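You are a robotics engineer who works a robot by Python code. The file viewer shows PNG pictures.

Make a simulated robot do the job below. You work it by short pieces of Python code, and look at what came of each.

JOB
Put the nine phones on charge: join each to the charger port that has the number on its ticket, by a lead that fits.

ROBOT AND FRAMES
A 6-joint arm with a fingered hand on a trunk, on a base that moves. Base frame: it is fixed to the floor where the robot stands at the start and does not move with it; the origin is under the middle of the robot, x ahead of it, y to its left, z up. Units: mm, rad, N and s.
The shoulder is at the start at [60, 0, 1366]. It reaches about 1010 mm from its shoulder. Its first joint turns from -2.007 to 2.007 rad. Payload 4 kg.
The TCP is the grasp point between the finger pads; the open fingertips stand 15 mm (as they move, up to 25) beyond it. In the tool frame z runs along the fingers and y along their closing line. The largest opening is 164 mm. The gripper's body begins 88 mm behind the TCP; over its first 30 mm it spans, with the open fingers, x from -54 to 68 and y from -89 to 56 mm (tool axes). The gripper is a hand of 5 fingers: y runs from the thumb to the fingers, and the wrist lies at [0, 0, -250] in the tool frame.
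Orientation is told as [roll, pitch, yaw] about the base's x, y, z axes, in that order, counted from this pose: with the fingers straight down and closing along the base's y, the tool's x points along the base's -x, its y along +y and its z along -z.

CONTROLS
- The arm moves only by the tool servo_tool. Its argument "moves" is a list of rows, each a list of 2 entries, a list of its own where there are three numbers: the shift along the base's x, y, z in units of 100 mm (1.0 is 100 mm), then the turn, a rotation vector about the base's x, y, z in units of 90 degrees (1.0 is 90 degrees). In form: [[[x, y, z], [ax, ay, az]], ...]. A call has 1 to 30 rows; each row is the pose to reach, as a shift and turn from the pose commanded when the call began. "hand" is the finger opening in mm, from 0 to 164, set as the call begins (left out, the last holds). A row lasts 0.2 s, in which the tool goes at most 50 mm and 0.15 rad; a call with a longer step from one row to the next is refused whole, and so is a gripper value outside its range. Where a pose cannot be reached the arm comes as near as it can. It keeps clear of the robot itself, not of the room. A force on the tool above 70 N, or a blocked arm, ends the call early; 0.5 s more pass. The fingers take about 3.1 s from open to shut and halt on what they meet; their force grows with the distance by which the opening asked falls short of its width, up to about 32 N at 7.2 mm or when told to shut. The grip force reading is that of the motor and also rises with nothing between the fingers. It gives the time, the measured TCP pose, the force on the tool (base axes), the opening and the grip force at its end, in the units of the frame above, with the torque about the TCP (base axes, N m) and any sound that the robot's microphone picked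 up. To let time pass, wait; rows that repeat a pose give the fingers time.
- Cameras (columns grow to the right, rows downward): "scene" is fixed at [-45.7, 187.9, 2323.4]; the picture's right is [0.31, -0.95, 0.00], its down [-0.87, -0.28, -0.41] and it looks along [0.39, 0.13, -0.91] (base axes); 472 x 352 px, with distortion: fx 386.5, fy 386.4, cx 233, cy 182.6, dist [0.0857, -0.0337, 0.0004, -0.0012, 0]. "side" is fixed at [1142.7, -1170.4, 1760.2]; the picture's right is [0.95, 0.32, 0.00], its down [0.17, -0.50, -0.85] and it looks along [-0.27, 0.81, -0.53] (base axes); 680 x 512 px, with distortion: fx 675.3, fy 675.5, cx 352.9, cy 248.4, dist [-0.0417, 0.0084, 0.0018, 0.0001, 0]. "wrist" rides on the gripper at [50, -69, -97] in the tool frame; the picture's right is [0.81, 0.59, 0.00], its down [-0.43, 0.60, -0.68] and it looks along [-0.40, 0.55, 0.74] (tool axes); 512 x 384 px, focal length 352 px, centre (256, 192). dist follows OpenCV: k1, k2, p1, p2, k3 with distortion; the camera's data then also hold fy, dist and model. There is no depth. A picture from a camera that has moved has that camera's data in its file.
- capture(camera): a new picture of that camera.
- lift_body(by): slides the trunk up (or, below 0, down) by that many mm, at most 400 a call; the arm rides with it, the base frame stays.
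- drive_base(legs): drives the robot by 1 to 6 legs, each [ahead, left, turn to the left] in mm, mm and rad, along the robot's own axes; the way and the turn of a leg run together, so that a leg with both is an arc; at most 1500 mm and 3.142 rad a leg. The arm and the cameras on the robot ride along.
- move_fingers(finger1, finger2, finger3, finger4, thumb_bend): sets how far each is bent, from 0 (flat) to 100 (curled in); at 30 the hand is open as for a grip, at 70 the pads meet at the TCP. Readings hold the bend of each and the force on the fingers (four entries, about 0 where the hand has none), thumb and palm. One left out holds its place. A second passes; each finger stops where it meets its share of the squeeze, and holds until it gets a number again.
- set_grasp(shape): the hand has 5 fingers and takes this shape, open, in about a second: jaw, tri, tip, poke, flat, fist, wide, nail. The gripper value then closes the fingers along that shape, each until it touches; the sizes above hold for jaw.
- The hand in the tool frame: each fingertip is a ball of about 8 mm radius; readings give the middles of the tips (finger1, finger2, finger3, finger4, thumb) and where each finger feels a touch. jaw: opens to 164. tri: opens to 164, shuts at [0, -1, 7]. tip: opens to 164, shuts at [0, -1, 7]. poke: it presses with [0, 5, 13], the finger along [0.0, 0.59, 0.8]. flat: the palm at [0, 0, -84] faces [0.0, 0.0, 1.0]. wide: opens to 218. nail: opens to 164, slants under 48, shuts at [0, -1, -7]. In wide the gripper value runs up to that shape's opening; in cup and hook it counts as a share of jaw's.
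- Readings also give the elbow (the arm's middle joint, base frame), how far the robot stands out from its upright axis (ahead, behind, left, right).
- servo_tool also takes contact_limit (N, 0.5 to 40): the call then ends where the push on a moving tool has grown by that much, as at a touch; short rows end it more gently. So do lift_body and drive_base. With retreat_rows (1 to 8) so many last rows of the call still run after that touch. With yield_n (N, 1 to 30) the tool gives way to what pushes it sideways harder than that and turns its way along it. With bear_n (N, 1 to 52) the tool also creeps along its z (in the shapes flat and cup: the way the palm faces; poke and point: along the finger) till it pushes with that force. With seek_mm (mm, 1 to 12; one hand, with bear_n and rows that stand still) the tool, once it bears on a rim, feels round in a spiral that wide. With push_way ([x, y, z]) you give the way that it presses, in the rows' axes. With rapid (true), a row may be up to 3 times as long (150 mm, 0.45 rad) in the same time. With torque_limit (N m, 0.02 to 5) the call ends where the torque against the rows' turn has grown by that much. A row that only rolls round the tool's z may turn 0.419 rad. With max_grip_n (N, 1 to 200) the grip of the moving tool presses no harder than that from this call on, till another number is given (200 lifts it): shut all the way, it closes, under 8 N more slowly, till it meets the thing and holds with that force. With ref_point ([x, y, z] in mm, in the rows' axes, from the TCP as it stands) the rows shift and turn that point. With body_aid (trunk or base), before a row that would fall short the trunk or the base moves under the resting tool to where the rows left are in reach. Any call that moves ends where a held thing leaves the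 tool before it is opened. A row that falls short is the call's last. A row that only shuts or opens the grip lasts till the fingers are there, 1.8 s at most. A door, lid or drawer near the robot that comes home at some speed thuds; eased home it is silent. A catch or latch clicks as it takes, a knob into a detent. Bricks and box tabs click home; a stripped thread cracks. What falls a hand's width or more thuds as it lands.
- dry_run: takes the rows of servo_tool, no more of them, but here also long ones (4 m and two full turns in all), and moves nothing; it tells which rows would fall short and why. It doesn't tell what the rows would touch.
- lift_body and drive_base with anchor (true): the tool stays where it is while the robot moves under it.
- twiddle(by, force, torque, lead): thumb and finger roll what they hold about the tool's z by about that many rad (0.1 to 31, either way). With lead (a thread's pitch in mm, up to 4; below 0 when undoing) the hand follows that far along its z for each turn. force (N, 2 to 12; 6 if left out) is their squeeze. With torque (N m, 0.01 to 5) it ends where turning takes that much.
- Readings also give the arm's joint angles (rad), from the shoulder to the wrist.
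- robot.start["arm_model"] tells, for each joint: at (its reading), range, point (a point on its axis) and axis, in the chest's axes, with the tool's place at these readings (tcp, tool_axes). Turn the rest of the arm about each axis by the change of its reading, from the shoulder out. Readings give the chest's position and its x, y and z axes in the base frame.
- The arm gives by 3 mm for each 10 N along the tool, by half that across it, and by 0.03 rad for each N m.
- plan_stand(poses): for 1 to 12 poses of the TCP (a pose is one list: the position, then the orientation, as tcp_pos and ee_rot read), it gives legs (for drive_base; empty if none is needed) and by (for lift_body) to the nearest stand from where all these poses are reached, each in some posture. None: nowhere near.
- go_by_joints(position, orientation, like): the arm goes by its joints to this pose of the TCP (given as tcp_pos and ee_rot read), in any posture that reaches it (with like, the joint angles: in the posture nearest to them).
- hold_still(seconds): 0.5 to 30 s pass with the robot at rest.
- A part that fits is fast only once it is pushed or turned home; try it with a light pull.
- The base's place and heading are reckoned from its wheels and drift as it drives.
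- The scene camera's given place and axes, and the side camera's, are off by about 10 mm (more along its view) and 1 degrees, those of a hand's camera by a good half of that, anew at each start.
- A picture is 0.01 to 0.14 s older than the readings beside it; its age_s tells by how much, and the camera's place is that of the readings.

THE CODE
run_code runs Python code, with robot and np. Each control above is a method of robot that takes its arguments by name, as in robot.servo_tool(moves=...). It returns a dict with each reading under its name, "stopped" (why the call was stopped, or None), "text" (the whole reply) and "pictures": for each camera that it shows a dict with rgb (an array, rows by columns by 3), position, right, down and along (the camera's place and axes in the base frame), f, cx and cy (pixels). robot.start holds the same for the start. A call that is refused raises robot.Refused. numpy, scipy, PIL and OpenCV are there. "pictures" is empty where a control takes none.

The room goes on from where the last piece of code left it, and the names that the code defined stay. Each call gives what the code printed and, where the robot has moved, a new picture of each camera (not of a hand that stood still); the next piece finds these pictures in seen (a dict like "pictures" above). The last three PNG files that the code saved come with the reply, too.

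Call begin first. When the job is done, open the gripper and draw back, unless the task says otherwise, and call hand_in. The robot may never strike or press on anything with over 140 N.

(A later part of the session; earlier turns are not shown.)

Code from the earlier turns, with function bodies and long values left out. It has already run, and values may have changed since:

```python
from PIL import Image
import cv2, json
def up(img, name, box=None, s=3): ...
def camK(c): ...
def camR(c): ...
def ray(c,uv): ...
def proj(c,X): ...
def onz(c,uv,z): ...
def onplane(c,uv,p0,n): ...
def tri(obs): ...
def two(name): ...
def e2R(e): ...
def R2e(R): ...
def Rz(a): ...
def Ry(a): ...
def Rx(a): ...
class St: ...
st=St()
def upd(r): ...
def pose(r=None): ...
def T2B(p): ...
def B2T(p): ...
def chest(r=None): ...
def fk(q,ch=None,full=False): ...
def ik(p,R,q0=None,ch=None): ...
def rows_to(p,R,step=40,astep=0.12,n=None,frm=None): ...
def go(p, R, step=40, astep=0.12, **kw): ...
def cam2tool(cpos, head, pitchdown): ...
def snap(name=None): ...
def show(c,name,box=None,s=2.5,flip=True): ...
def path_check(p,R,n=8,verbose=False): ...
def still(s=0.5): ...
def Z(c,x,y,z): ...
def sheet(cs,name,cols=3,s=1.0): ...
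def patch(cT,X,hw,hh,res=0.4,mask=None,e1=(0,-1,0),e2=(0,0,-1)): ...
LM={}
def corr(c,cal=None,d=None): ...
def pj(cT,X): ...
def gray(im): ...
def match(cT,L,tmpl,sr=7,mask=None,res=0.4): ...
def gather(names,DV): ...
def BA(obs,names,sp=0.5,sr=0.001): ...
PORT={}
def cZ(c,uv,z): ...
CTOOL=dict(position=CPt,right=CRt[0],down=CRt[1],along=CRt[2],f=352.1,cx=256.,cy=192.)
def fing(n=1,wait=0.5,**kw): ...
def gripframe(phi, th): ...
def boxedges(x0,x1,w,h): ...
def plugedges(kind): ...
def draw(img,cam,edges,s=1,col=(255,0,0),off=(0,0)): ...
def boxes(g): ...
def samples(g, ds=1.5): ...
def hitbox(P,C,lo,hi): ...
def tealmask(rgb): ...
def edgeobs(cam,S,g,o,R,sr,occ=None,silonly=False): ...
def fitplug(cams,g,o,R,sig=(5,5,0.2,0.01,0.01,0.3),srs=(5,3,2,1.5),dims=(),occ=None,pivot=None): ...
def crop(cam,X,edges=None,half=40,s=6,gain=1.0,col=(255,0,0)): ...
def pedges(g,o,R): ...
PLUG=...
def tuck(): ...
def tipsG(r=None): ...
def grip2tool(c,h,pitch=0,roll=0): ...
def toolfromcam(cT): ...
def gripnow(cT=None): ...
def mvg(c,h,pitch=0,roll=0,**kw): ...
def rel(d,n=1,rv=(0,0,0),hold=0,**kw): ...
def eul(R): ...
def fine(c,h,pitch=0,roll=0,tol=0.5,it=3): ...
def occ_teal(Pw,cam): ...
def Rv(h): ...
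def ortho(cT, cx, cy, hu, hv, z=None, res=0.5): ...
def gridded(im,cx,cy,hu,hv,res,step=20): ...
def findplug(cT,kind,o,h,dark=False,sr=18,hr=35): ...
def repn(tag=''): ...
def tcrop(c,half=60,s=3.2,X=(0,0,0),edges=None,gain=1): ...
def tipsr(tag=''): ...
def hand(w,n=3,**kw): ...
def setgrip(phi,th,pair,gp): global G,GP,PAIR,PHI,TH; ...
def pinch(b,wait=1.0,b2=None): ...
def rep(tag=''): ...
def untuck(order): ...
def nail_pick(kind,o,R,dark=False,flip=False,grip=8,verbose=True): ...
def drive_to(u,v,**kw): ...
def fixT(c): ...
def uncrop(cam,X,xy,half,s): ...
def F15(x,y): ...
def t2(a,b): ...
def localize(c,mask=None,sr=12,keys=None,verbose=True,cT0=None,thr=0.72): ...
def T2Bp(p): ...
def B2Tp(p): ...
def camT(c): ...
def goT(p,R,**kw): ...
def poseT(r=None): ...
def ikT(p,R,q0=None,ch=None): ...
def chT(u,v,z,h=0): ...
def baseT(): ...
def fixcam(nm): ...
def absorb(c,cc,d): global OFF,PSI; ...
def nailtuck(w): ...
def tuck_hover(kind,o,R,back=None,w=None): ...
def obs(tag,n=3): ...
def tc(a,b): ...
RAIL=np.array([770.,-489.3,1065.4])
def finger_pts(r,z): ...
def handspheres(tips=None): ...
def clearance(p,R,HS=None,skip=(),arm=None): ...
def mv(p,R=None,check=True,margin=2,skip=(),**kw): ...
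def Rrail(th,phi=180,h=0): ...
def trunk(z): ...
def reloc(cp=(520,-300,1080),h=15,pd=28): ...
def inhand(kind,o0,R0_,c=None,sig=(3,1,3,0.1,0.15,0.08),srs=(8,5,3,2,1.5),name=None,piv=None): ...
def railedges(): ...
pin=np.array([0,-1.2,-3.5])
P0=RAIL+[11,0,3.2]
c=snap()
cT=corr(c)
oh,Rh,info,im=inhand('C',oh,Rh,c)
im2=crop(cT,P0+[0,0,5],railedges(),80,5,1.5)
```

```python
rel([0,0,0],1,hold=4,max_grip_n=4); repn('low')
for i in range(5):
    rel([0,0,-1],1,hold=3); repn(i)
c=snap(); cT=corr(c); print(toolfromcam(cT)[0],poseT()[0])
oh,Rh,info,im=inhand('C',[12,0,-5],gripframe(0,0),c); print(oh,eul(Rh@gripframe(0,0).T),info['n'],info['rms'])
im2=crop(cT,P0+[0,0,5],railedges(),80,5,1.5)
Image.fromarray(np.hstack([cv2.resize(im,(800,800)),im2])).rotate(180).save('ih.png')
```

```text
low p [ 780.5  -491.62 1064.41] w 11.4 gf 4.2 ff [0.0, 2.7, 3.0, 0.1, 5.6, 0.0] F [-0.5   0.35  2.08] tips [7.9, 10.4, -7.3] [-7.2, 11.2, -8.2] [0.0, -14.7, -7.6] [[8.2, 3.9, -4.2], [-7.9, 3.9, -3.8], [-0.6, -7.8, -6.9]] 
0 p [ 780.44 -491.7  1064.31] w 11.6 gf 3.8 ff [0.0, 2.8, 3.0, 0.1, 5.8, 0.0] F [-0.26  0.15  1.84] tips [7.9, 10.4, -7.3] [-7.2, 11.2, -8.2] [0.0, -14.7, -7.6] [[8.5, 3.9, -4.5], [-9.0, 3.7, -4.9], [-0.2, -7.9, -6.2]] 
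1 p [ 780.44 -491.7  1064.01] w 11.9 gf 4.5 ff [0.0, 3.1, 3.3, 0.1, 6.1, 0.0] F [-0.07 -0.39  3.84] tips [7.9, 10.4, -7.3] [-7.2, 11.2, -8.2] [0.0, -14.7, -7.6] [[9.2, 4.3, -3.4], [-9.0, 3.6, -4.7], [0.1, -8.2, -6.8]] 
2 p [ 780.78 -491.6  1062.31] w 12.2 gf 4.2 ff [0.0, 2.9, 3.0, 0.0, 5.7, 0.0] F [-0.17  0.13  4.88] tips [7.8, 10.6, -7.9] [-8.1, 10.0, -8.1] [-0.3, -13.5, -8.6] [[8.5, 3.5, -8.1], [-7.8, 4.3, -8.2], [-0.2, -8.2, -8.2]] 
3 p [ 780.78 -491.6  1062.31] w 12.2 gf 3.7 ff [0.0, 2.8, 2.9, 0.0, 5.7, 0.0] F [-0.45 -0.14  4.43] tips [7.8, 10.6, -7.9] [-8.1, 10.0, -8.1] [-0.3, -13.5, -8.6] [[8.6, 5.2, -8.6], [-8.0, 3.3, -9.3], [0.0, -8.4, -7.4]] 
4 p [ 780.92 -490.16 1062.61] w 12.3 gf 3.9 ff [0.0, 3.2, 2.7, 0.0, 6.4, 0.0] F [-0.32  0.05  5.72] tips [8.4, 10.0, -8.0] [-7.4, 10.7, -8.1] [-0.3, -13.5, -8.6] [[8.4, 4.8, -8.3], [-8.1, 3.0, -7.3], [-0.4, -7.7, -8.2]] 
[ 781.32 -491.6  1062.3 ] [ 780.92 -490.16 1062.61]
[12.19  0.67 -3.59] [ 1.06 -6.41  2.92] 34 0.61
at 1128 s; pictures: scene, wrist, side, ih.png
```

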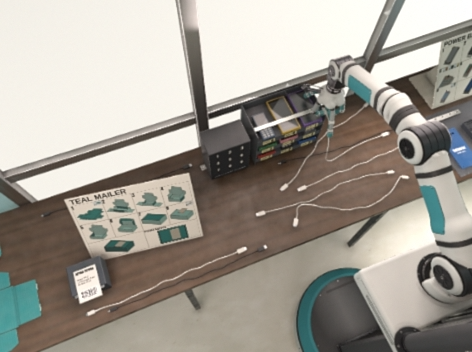

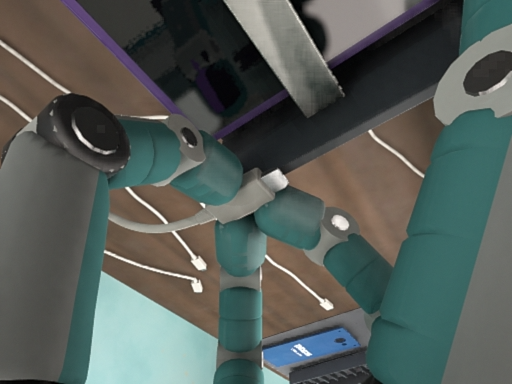

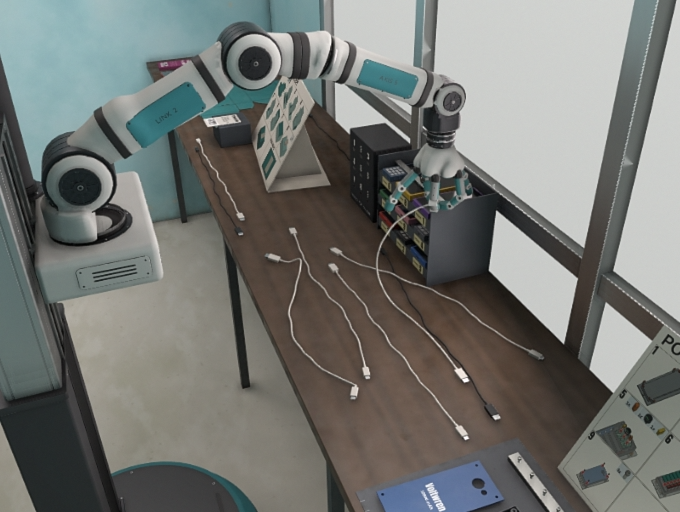

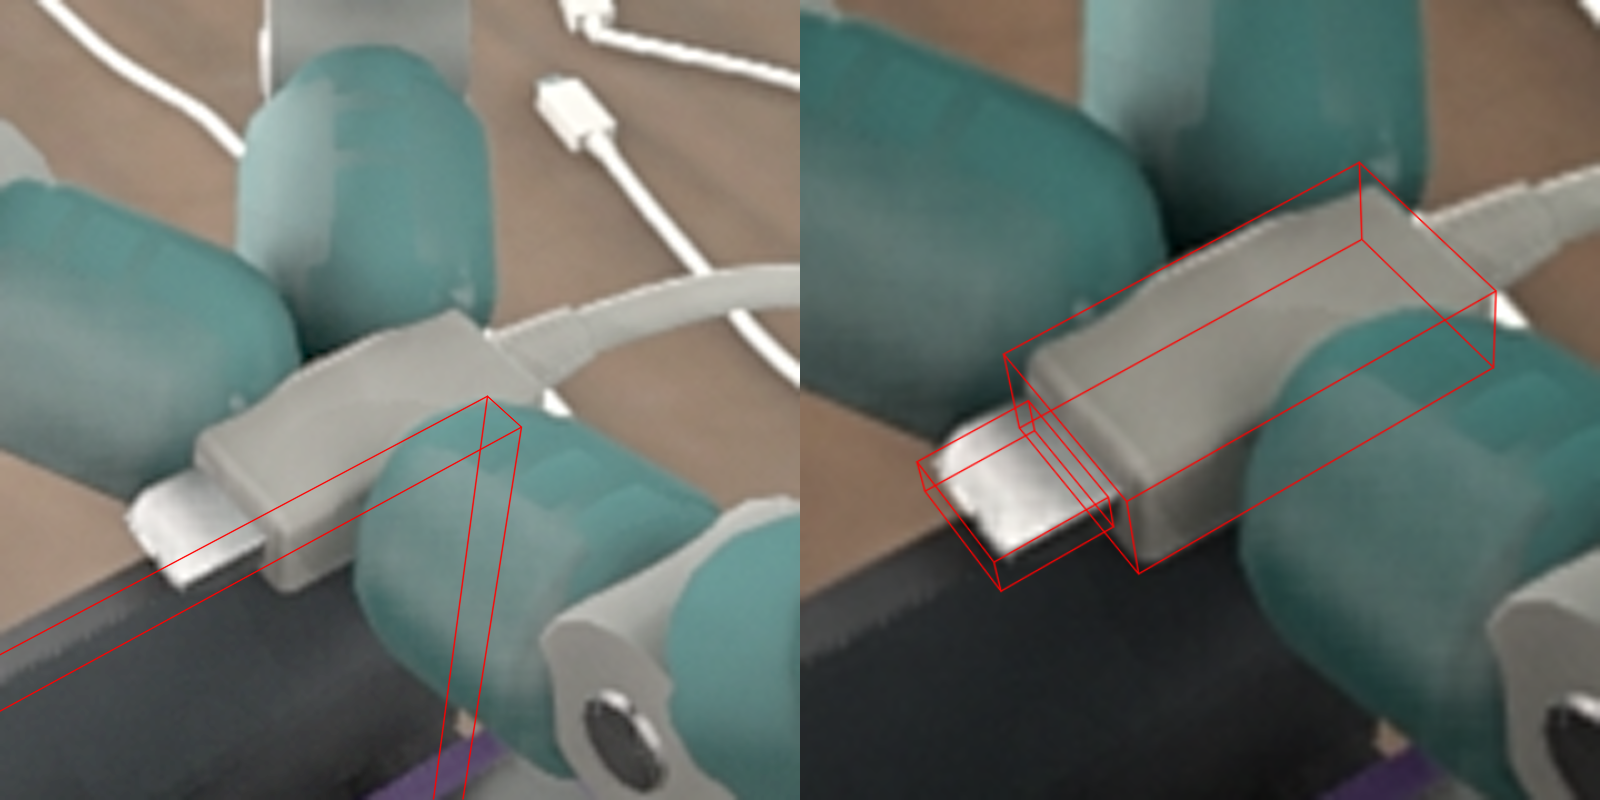

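```python
rel([0,0,0.8],1,hold=2,max_grip_n=3)
PIN=np.array([0,-1.6,-7.0]); th=0; ims=[]
def swiv(dth,n=2,d=(0,0,0),**kw):
    p,R=poseT(); rp=T2B(R@PIN)
    return rel(d,n,rv=(0,-np.radians(dth),0),hold=3,ref_point=[float(x) for x in rp],**kw)
for i in range(4):
    swiv(8); th+=8; c=snap(); cT=corr(c); p,R=toolfromcam(cT); repn(th); print('   pin',p+R@PIN)
    ims.append(tcrop(c,60,4,X=(0,0,-5),edges=pedges(PLUG['C'],R.T@(np.array([793,-492.3,1067.5])-p),R.T))[::-1,::-1])
Image.fromarray(np.hstack(ims)).save('ih.png')
```

```text
8 p [ 782.21 -492.38 1060.91] w 12.9 gf 2.9 ff [0.0, 2.0, 2.1, 0.0, 5.2, 0.1] F [-0.06  0.51  2.7 ] tips [8.4, 10.0, -8.0] [-7.4, 10.7, -8.1] [-0.3, -13.5, -8.6] [[8.4, 5.1, -8.4], [-8.0, 3.6, -7.9], [-0.2, -7.7, -8.7]] 
   pin [ 781.97 -490.86 1069.  ]
16 p [ 782.25 -492.8  1060.41] w 12.9 gf 2.9 ff [0.1, 2.2, 2.5, 0.1, 4.8, 0.0] F [0.7  0.62 3.08] tips [8.9, 10.8, -6.2] [-7.4, 10.7, -8.1] [-0.3, -13.5, -8.6] [[7.7, 5.0, -6.7], [-7.4, 3.6, -7.9], [-0.2, -8.1, -7.7]] 
   pin [ 782.31 -490.94 1067.2 ]
24 p [ 781.88 -492.62 1060.81] w 11.7 gf 2.6 ff [0.1, 0.7, 0.7, 0.0, 1.1, 0.1] F [0.16 0.04 0.38] tips [7.7, 10.4, -8.2] [-7.7, 10.6, -8.1] [-0.1, -12.1, -8.5] [[6.0, 5.9, -7.0], [-6.1, 6.1, -7.7], [-0.8, -7.9, -8.1]] 
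   pin [ 779.84 -491.86 1066.26]
32 p [ 781.79 -492.42 1060.11] w 11.6 gf 3.1 ff [0.1, 0.7, 0.8, 0.1, 1.2, 0.0] F [-0.22 -0.38  0.69] tips [7.7, 10.4, -8.2] [-7.5, 10.0, -8.5] [-0.1, -12.1, -8.5] [[6.6, 5.6, -6.3], [-5.1, 5.9, -8.9], [0.0, -8.0, -9.2]] 
   pin [ 781.77 -492.19 1067.23]
at 1134 s; pictures: scene, wrist, side, ih.png
```

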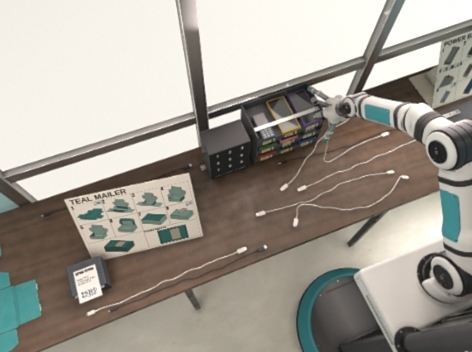

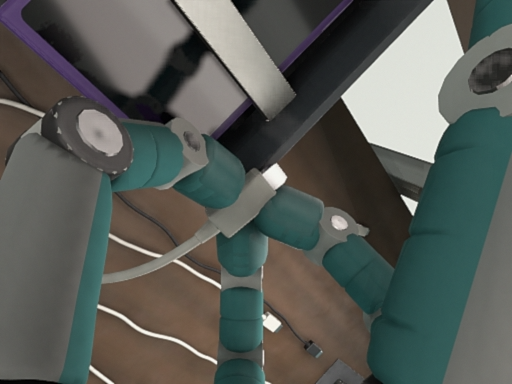

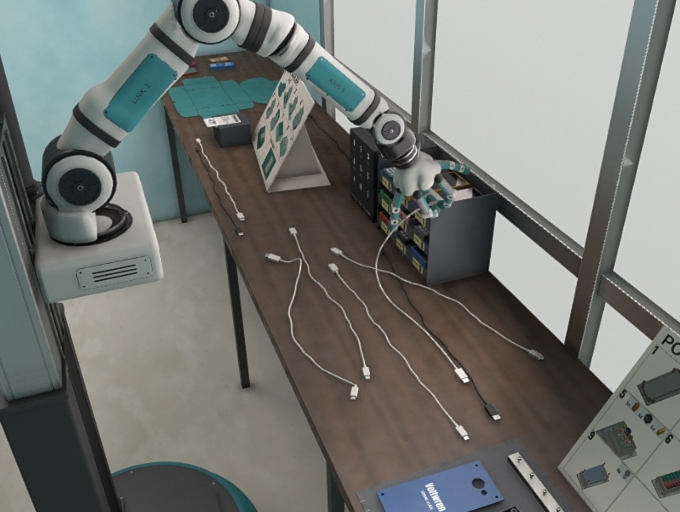

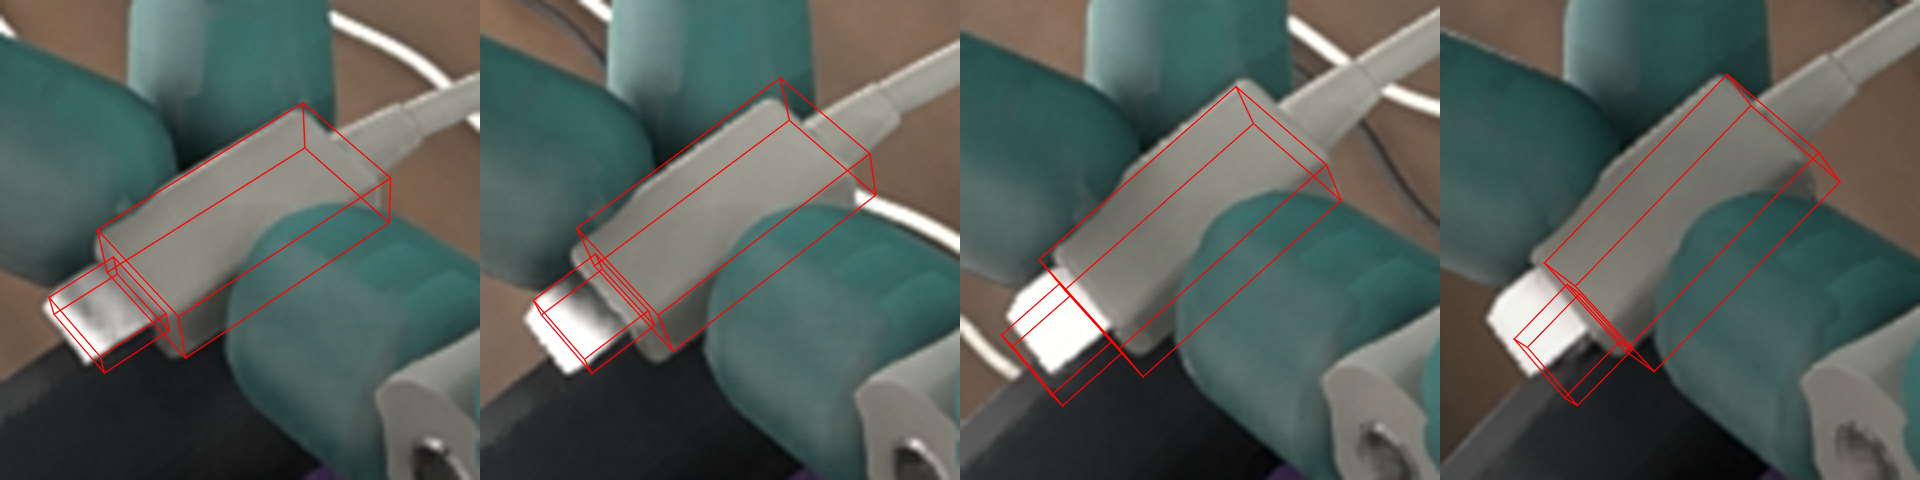

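```python
rel([0,0,0],1,hold=4,max_grip_n=6); repn('g6'); ims=[]
def look_sw():
    c=snap(); cT=corr(c); p,R=toolfromcam(cT); repn(th); print('   pin',p+R@PIN)
    ims.append(tcrop(c,60,4,X=(0,0,-5),edges=pedges(PLUG['C'],R.T@(np.array([793,-492.3,1067.5])-p),R.T))[::-1,::-1])
look_sw()
for i in range(2):
    if st.r['finger forces'][4]<1.5: break
    swiv(8); th+=8; look_sw()
Image.fromarray(np.hstack(ims)).save('ih.png')
```

```text
g6 p [ 781.86 -492.48 1060.21] w 10.8 gf 6.2 ff [0.0, 2.3, 2.5, 0.1, 3.0, 0.0] F [-0.25  0.23  0.37] tips [7.2, 10.4, -8.0] [-7.1, 9.8, -8.6] [-0.4, -11.7, -8.7] [[4.3, 6.8, -7.5], [-3.8, 5.8, -8.2], [0.5, -7.7, -8.3]] 
32 p [ 781.86 -492.48 1060.21] w 10.8 gf 6.2 ff [0.0, 2.3, 2.5, 0.1, 3.0, 0.0] F [-0.25  0.23  0.37] tips [7.2, 10.4, -8.0] [-7.1, 9.8, -8.6] [-0.4, -11.7, -8.7] [[4.3, 6.8, -7.5], [-3.8, 5.8, -8.2], [0.5, -7.7, -8.3]] 
   pin [ 781.85 -492.25 1067.33]
40 p [ 784.09 -492.76 1062.31] w 10.7 gf 6.1 ff [0.0, 2.6, 2.7, 0.1, 3.1, 0.0] F [0.38 0.08 0.96] tips [7.2, 10.4, -8.0] [-7.1, 9.8, -8.6] [0.0, -11.2, -9.3] [[4.0, 7.2, -7.0], [-4.0, 6.5, -9.3], [0.2, -7.9, -9.2]] 
   pin [ 780.28 -491.32 1067.6 ]
48 p [ 785.24 -492.15 1061.81] w 9.1 gf 4.3 ff [0.0, 1.9, 0.0, 0.1, 1.4, 0.1] F [-0.17 -0.04  0.03] tips [7.0, 9.7, -7.5] [-8.0, 9.1, -9.2] [0.0, -11.2, -9.3] [[4.5, 7.0, -8.4], [0.8, -7.5, -8.9]] 
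   pin [ 780.04 -491.21 1066.44]
at 1137 s; pictures: scene, wrist, side, ih.png
```

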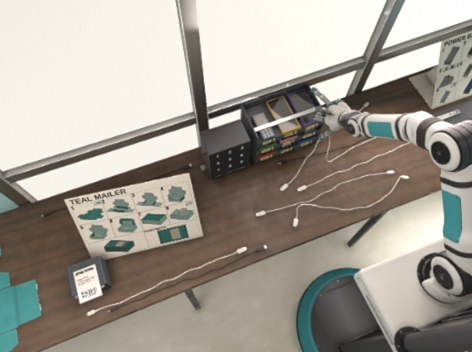

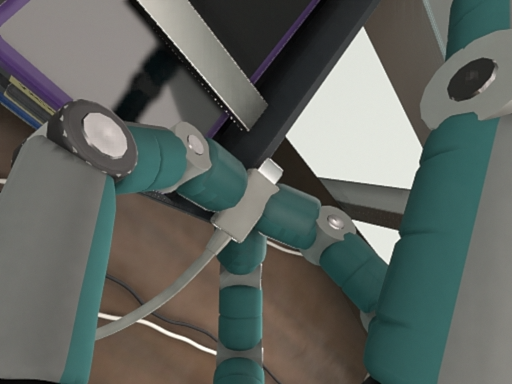

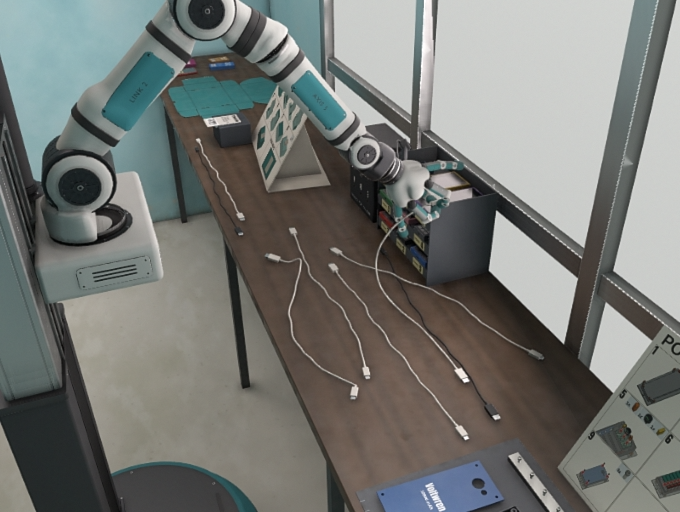

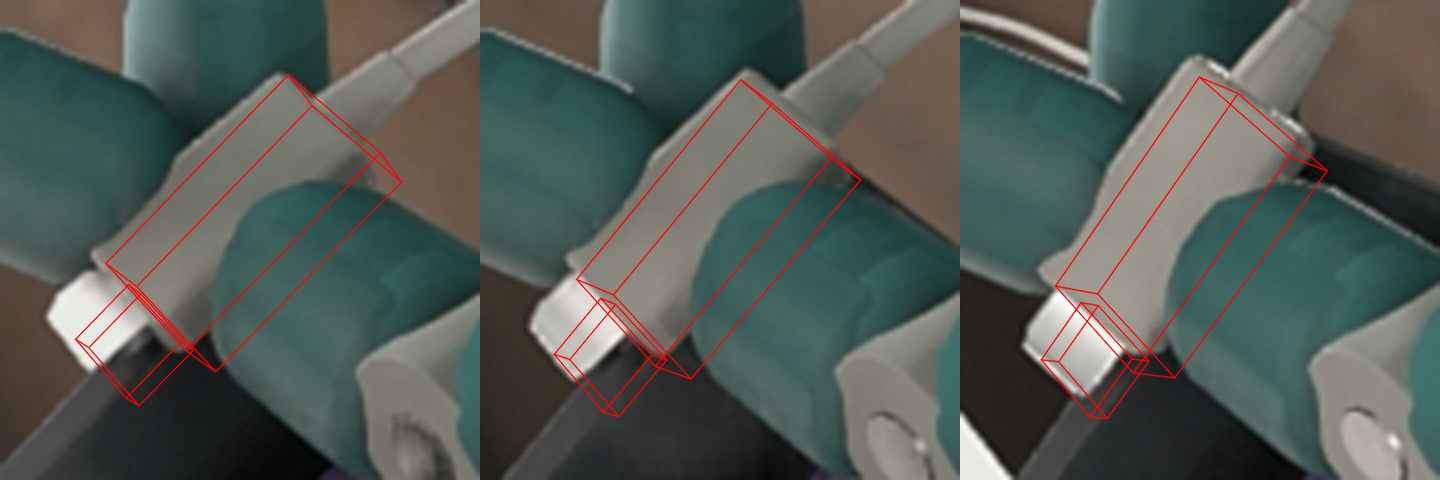

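```python
still(0.5); repn()
c=snap(); best=[]
for roll in (-30,-15,0,15,30):
  for t_ in (35,45):
    Rg=gripframe(0,t_)@Rx(np.radians(roll)); og=np.array([0,0,-7])+Rg[:,0]*12
    o2,R2,info,im=inhand('C',og,Rg,c,sig=(3,2,3,0.3,0.2,0.15),srs=(6,4,3,2,1.5)); best.append((info['wsum']/(0.3+info['rms']),o2,R2,im))
    print(roll,t_,o2,eul(gripframe(0,0).T@R2),info['n'],info['rms'],info['wsum'])
b=max(best,key=lambda x:x[0]); Image.fromarray(np.hstack([tcrop(c,60,6,X=(0,0,-5)),b[3]])[::-1,::-1]).save('ih.png')
```

```text
p [ 785.32 -492.21 1061.91] w 9.0 gf 3.7 ff [0.0, 2.0, 0.1, 0.0, 1.4, 0.0] F [-0.21  0.09 -0.13] tips [7.0, 9.7, -7.5] [-8.0, 9.1, -9.2] [0.0, -11.2, -9.3] [[4.5, 7.0, -8.5], [1.5, -7.0, -8.6]] 
-30 35 [12.04 -1.58 -3.71] [-22.35  43.54   1.66] 35 0.73 30.2
-30 45 [11.83 -1.19 -3.2 ] [-18.86  42.2    3.18] 35 0.52 28.5
-15 35 [12.08 -1.78 -4.23] [-24.29  45.79  -0.76] 33 0.52 26.7
-15 45 [11.87 -1.34 -3.58] [-15.66  44.24   2.66] 35 0.51 27.3
0 35 [11.61 -0.98 -3.02] [-16.06  43.96   2.52] 35 0.62 30.5
0 45 [11.6  -0.85 -2.77] [-13.76  42.46   3.04] 38 0.56 29.4
15 35 [11.52 -0.64 -2.48] [-15.36  41.5    4.59] 35 0.55 30.8
15 45 [11.77 -1.09 -3.17] [-16.45  42.51   3.51] 37 0.54 32.7
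30 35 [11.57 -0.63 -2.37] [-14.74  39.68   5.68] 35 0.54 30.8
30 45 [11.79 -0.98 -3.08] [-9.13 42.31  4.24] 33 0.52 29.2
at 1138 s; pictures: scene, wrist, side, ih.png
```

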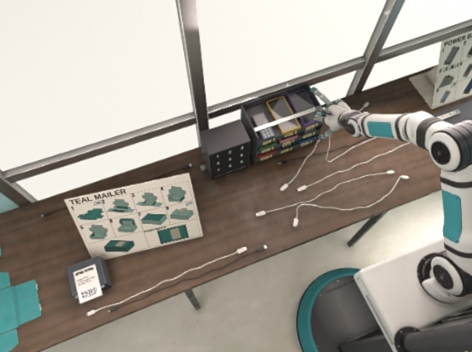

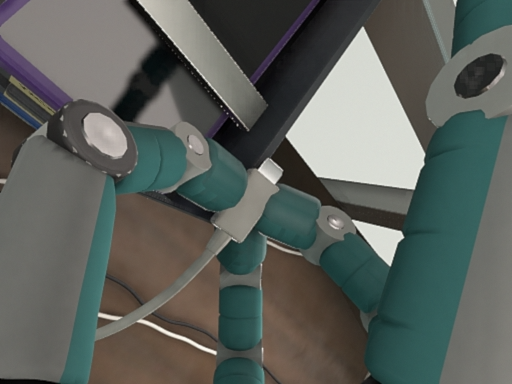

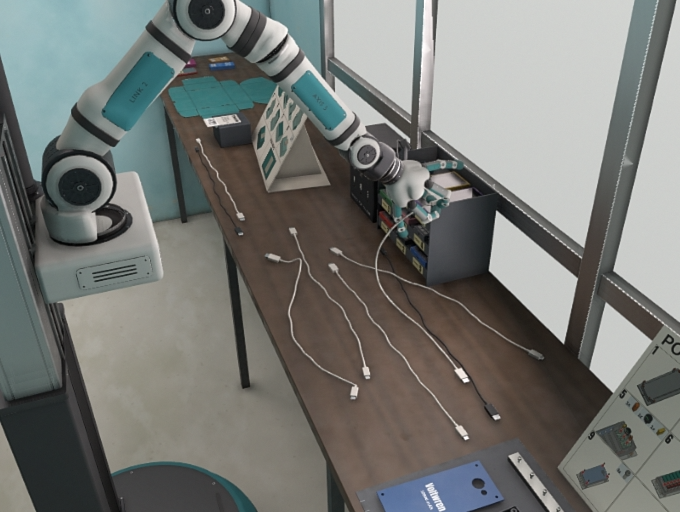

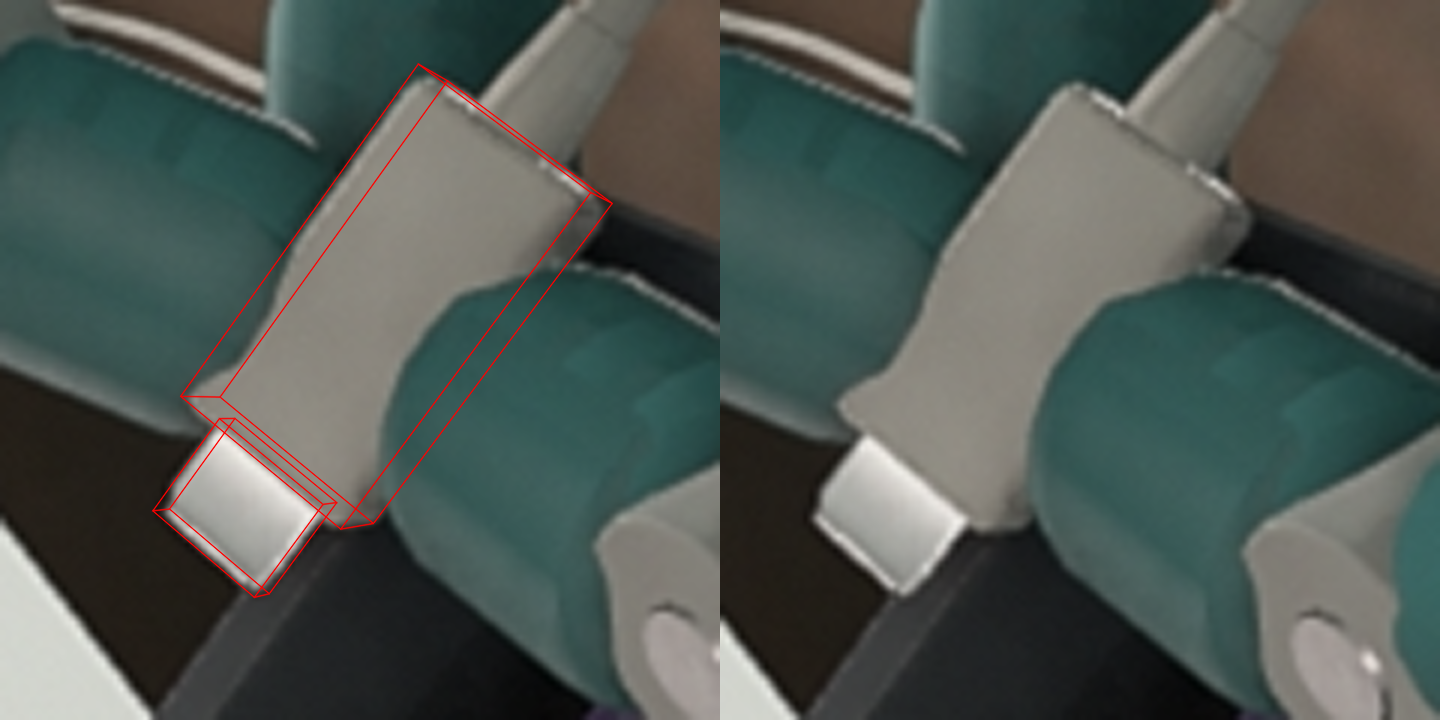

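```python
oh,Rh=b[1],b[2]; ims=[]
def look2(tag=''):
    global oh,Rh
    c=snap(); cT=corr(c); p,R=toolfromcam(cT); repn(tag)
    oh,Rh,info,im=inhand('C',oh,Rh,c,sig=(3,2,3,0.3,0.2,0.15),srs=(6,4,3,2,1.5)); print('   pin',p+R@PIN,'ih',oh,eul(gripframe(0,0).T@Rh),info['n'],info['rms'],'world',eul(R@Rh))
    ims.append(cv2.resize(im,(480,480))[::-1,::-1])
rel([0,0,0],1,hold=4,max_grip_n=8); look2('g8')
rel([0,0,0],1,hold=4,max_grip_n=12); look2('g12')
Image.fromarray(np.hstack(ims)).save('ih.png')
```

```text
g8 p [ 785.26 -492.29 1061.91] w 7.3 gf 5.6 ff [0.0, 3.3, 0.1, 0.0, 2.6, 0.1] F [ 0.09 -0.14 -0.14] tips [7.0, 9.7, -7.5] [-6.6, 7.5, -7.9] [0.3, -10.2, -8.5] [[3.8, 6.3, -8.5], [0.3, -6.7, -8.8]] 
   pin [ 779.96 -491.29 1066.44] ih [11.85 -1.36 -3.41] [-17.51  44.38   3.26] 37 0.53 world [-20.15  -3.76   2.38]
g12 p [ 785.42 -492.56 1061.81] w 7.2 gf 8.3 ff [0.0, 5.9, 0.0, 0.0, 4.8, 0.0] F [-0.02 -0.78 -0.3 ] tips [7.0, 9.7, -7.5] [-7.4, 8.1, -9.4] [0.7, -8.4, -8.4] [[4.2, 6.5, -7.2], [0.5, -7.0, -7.8]] 
   pin [ 780.06 -491.5  1066.45] ih [11.61 -0.99 -3.13] [-13.13  42.61   8.51] 35 0.5 world [-19.7   -5.22   6.34]
at 1140 s; pictures: scene, wrist, side, ih.png
```

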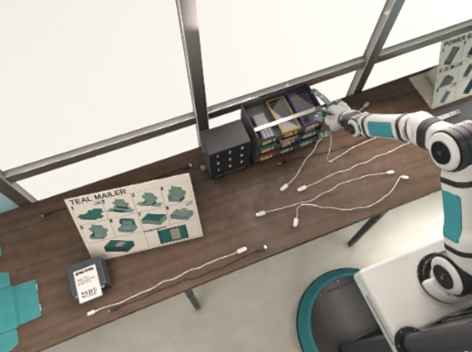

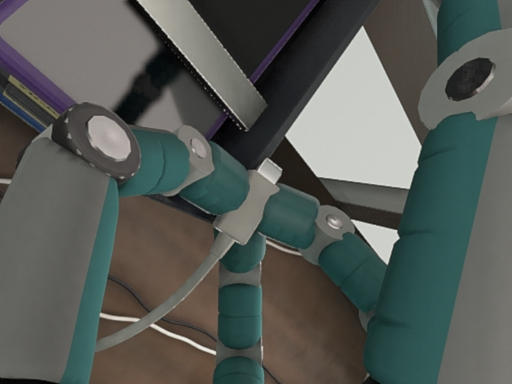

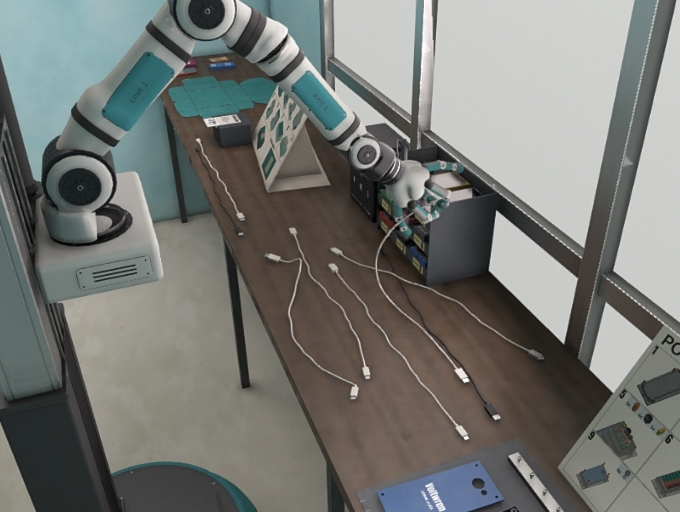

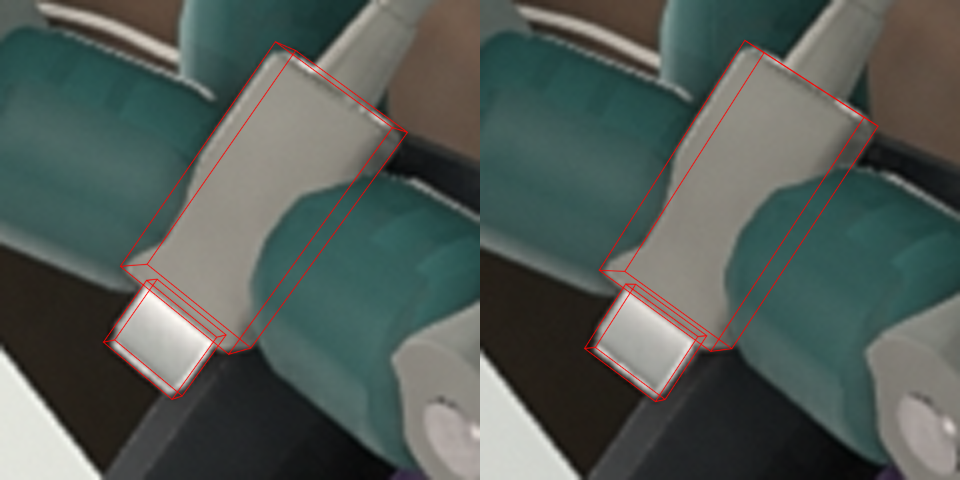

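```python
ims=[]; rel([0,0,0],1,hold=2,max_grip_n=8)
for i in range(3):
    swiv(8); th+=8; Rh=Ry(np.radians(-6))@Rh; oh=np.array([2.5,-1,-11.3])+Rh[:,0]*12; look2(th)
    if st.r['finger forces'][4]<1.0: break
Image.fromarray(np.hstack(ims)).save('ih.png'); print(st.r['joint angles'])
```

```text
56 p [ 786.62 -491.73 1064.61] w 6.2 gf 5.7 ff [0.0, 4.5, 0.0, 0.0, 3.4, 0.0] F [ 0.52 -1.04  0.12] tips [7.0, 9.7, -7.5] [-7.0, 7.6, -7.6] [0.1, -10.1, -7.8] [[3.6, 5.6, -7.1], [0.5, -7.5, -8.3]] 
   pin [ 780.1  -490.53 1068.11] ih [11.43 -0.96 -1.96] [-10.08  40.97  10.04] 39 0.47 world [-18.79 -14.44   7.93]
64 p [ 786.16 -493.55 1062.91] w 5.4 gf 5.5 ff [0.0, 5.1, 0.0, 0.0, 4.1, 0.0] F [ 0.02 -1.    1.07] tips [6.9, 8.2, -6.2] [-5.8, 7.8, -8.4] [-0.1, -9.3, -9.4] [[4.9, 6.5, -5.5], [1.9, -7.4, -7.7]] 
   pin [ 780.66 -490.76 1067.41] ih [13.2  -4.57 -6.58] [-32.03  57.45   0.16] 26 0.54 world [-32.54  -6.4    0.16]
72 p [ 786.3  -493.53 1064.41] w 4.4 gf 7.4 ff [0.1, 7.2, 0.1, 0.9, 5.4, 0.0] F [-0.5  -0.7   2.09] tips [6.9, 8.2, -6.2] [-5.8, 7.8, -8.4] [-0.1, -9.3, -9.4] [[5.1, 5.3, -6.5], [-90.2, -29.2, 12.4], [1.1, -5.5, -9.0]] 
   pin [ 780.37 -491.03 1067.88] ih [12.73 -3.52 -5.09] [-28.35  59.21   6.28] 26 0.69 world [-34.57 -12.71   3.28]
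[0.014, 0.756, 0.0, 1.972, -0.017, -0.845, 1.576]
at 1145 s; pictures: scene, wrist, side, ih.png
```

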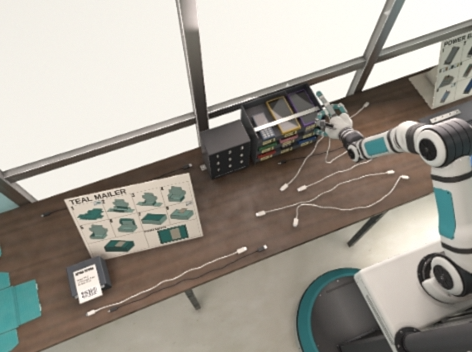

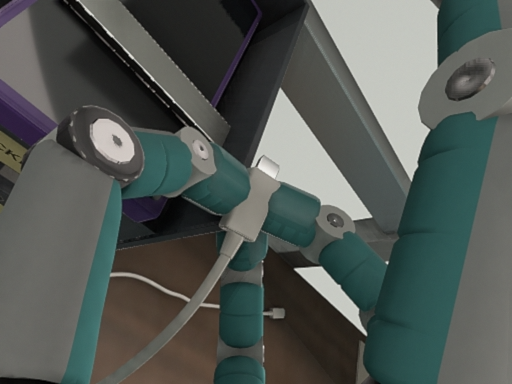

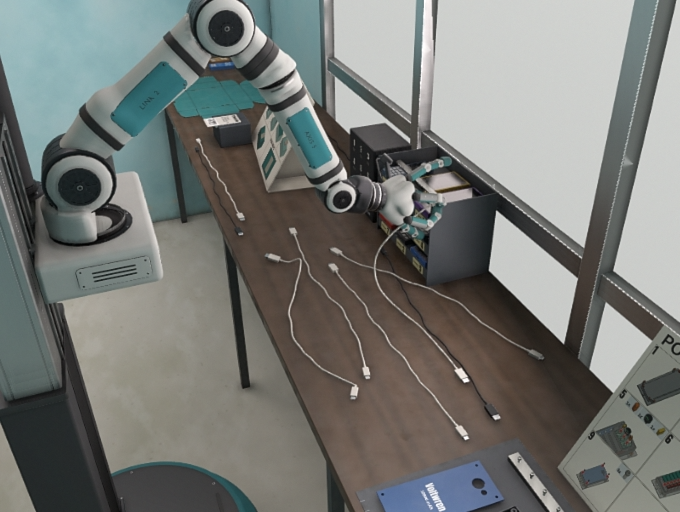

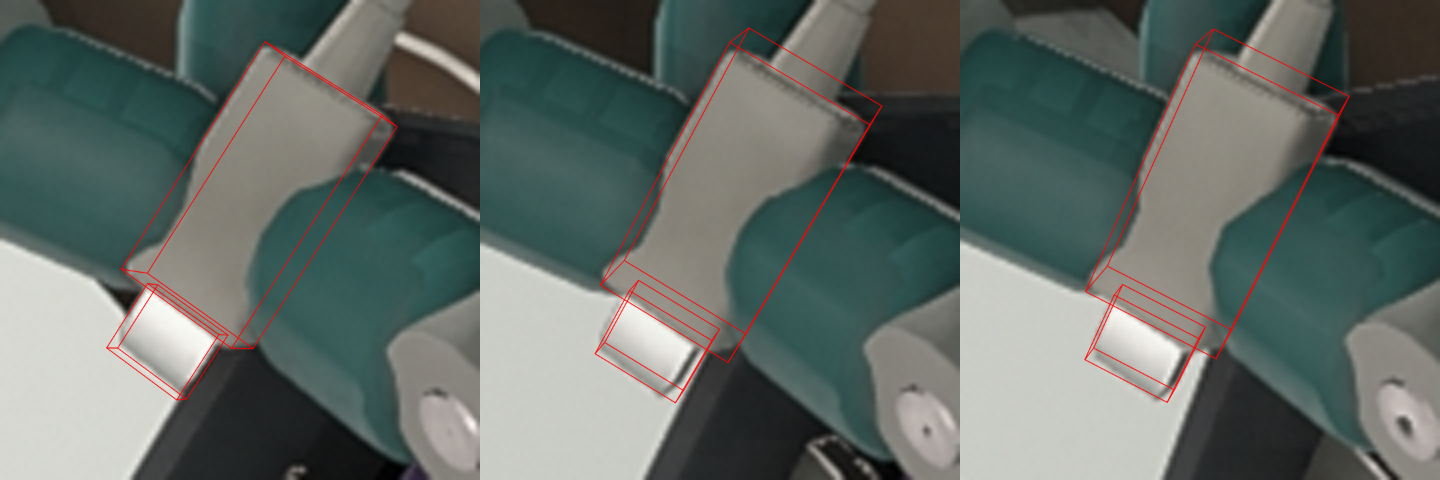

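```python
ims=[]; rel([-4,0,10],3,hold=2); look2('up'); rel([-50,0,0],3,hold=3); look2('back'); still(3); look2('3s')
Image.fromarray(np.hstack(ims)).save('ih.png')
print(list(LM.keys()))
```

```text
up p [ 781.89 -491.34 1074.11] w 3.8 gf 6.0 ff [0.1, 5.5, 0.1, 0.0, 4.7, 0.0] F [ 0.1   0.28 -0.02] tips [6.9, 8.2, -6.2] [-6.1, 7.4, -7.8] [0.4, -8.8, -6.9] [[5.7, 5.6, -7.6], [1.2, -5.0, -8.1]] 
   pin [ 775.38 -490.77 1077.01] ih [11.3  -1.01 -0.92] [-3.41 48.81 15.62] 41 0.59 world [-19.62 -21.94  11.05]
back p [ 732.03 -492.26 1074.31] w 3.8 gf 5.5 ff [0.0, 5.5, 0.0, 0.0, 4.5, 0.0] F [-0.5   0.07 -0.27] tips [6.9, 8.2, -6.2] [-6.1, 7.4, -7.8] [0.4, -8.8, -6.9] [[4.7, 5.4, -6.9], [0.5, -6.3, -7.6]] 
   pin [ 727.29 -491.03 1078.43] ih [11.08 -0.8  -0.55] [-2.88 49.14 15.72] 40 0.64 world [-19.13 -21.45  11.05]
3s p [ 731.95 -492.19 1074.51] w 3.8 gf 5.5 ff [0.0, 5.4, 0.1, 0.1, 4.6, 0.1] F [ 0.05 -0.04 -0.07] tips [6.9, 8.2, -6.2] [-6.1, 7.4, -7.8] [0.4, -8.8, -6.9] [[4.6, 5.9, -7.1], [1.3, -5.5, -8.4]] 
   pin [ 727.24 -490.96 1078.65] ih [11.07 -0.8  -0.46] [ 0.24 48.51 16.38] 40 0.63 world [-16.74 -21.95  11.69]
['t6', 'td6', 'p1', 'pd1', 't8', 'td8', 'p2', 'pd2', 't1', 'td1', 'p3', 'pd3', 't3', 'td3', 'p4', 'pd4', 't9', 'td9', 'p5', 'pd5', 't4', 'td4', 'p6', 'pd6', 't7', 'td7', 'p7', 'pd7', 't2', 'td2', 'p8', 'pd8', 't5', 'td5', 'p9', 'pd9']
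at 1150 s; pictures: scene, wrist, side, ih.png
```

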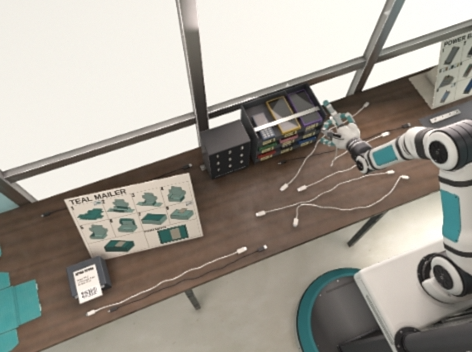

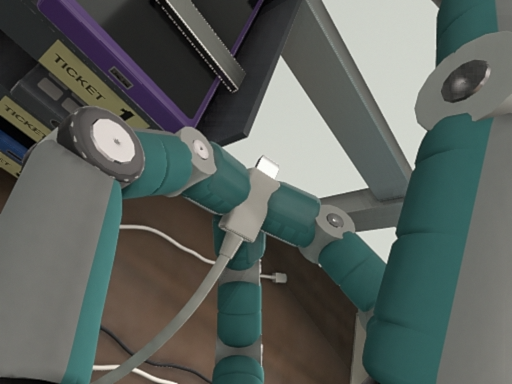

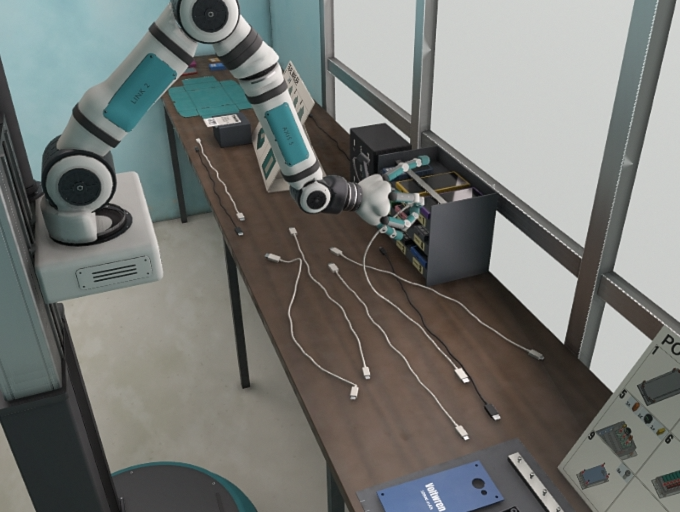

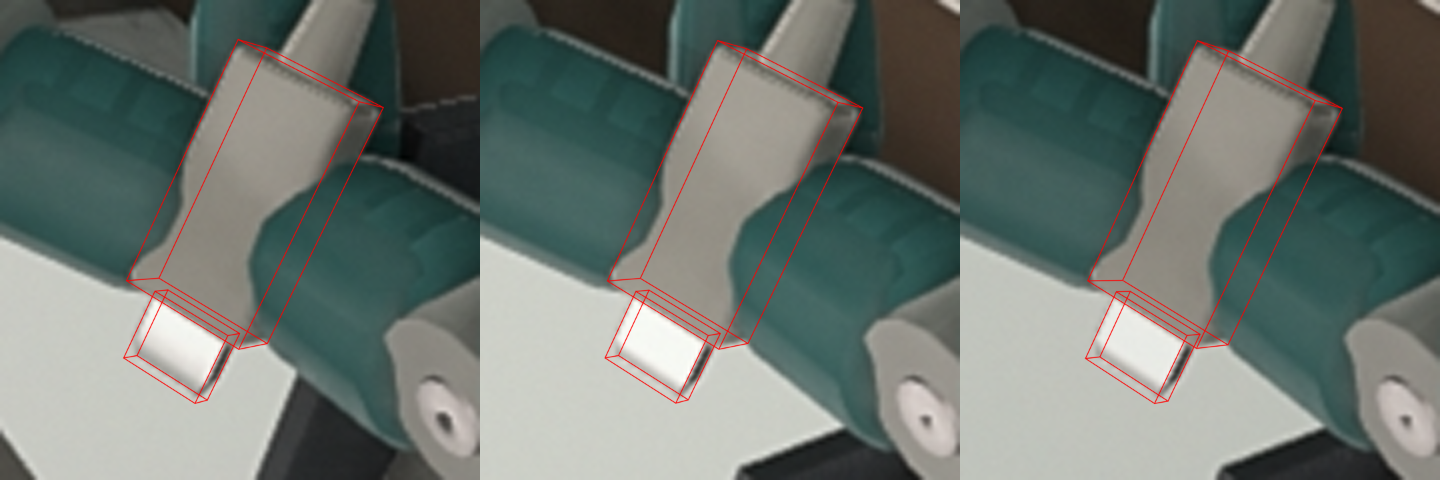

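```python
def toolfor(ow,Rw,oh,Rh):
    R=Rw@Rh.T; return np.array(ow)-R@oh,R
I3=np.eye(3); g=PLUG['C']
p,R=toolfor(PORT['t1']-[0.5,0,0],I3,oh,Rh); print(p,eul(R),clearance(p,R),clearance(p,R,skip=('rack',)),ikT(p,R))
S_,nm=handspheres(); Pw=p+S_[:,:3]@R.T
for a,n_,r_ in zip(Pw,nm,S_[:,3]):
    if a[0]+r_>765 and a[2]-r_<1046: print(n_,a.round(1),r_)
```

```text
[ 761.86 -437.38 1024.56] [-162.64  -46.04  -23.69] (1.4, 'rack', 'finger2.2') (12.6, 'wallR', 'finger2.1') (array([-0.1 ,  0.69,  0.  ,  1.91,  0.26, -0.31,  1.67]), np.float64(2.6237449226394377e-13))
finger2.1 [ 756.8 -467.8 1043.7] 9.5
finger2.2 [ 757.5 -462.7 1040.6] 9.5
finger2.2 [ 758.2 -457.6 1037.6] 8.0
finger2.2 [ 758.9 -452.5 1034.5] 8.0
finger2.2 [ 759.6 -447.4 1031.4] 8.0
thumb_bend.2 [ 755.9 -413.1 1039.3] 9.5
thumb_bend.2 [ 757.5 -423.6 1033.7] 8.0
thumb_bend.2 [ 758.3 -428.9 1031. ] 8.0
at 1150 s; pictures: none, as the robot has not moved
```

```python
def sockedges(key,du=0):
    w,h=(12.4,5) if key[0]=='p' else ((5,5) if key in('t6','t4','t2') else (9,3)); X=PORT[key]+[du,0,0]
    q=[X+[0,a*w/2,b_*h/2] for a,b_ in((-1,-1),(1,-1),(1,1),(-1,1))]; return [(q[i],q[(i+1)%4]) for i in range(4)]
def handmask(c):
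    m=cv2.dilate(tealmask(c['rgb']),np.ones((5,5),np.uint8)); return m
p,R=toolfor(PORT['t1']-[7+15,0,0],I3,oh,Rh)
mv(p+[-15,0,0],R); mv(p,R); still(0.7)
c=snap('ins1'); cc,d=localize(c,mask=handmask(c),sr=8); cT=cc or corr(c)
oh,Rh,info,im=inhand('C',oh,Rh,c,sig=(3,2,3,0.3,0.2,0.15),srs=(4,3,2,1.5)); print(oh,eul(gripframe(0,0).T@Rh),info['n'],info['rms'])
pt,Rt=toolfromcam(cT); print('plug',pt+Rt@oh,eul(Rt@Rh))
im2=crop(cT,PORT['t1'],sockedges('t1')+pedges(g,pt+Rt@oh,Rt@Rh),80,5,1.5)
Image.fromarray(im2[::-1,::-1]).save('ih.png'); show(c,'a.png',s=2)
```

```text
localize n 4 rms 0.12 d [0.1  3.71 2.1 ] [-0.28 -0.28  0.03]
[11.35 -0.76 -0.77] [-4.78 51.   16.36] 35 0.59
plug [ 749.09 -438.07 1036.09] [-5.57  2.1   0.21]
at 1153 s; pictures: scene, wrist, side, ih.png, a.png
```

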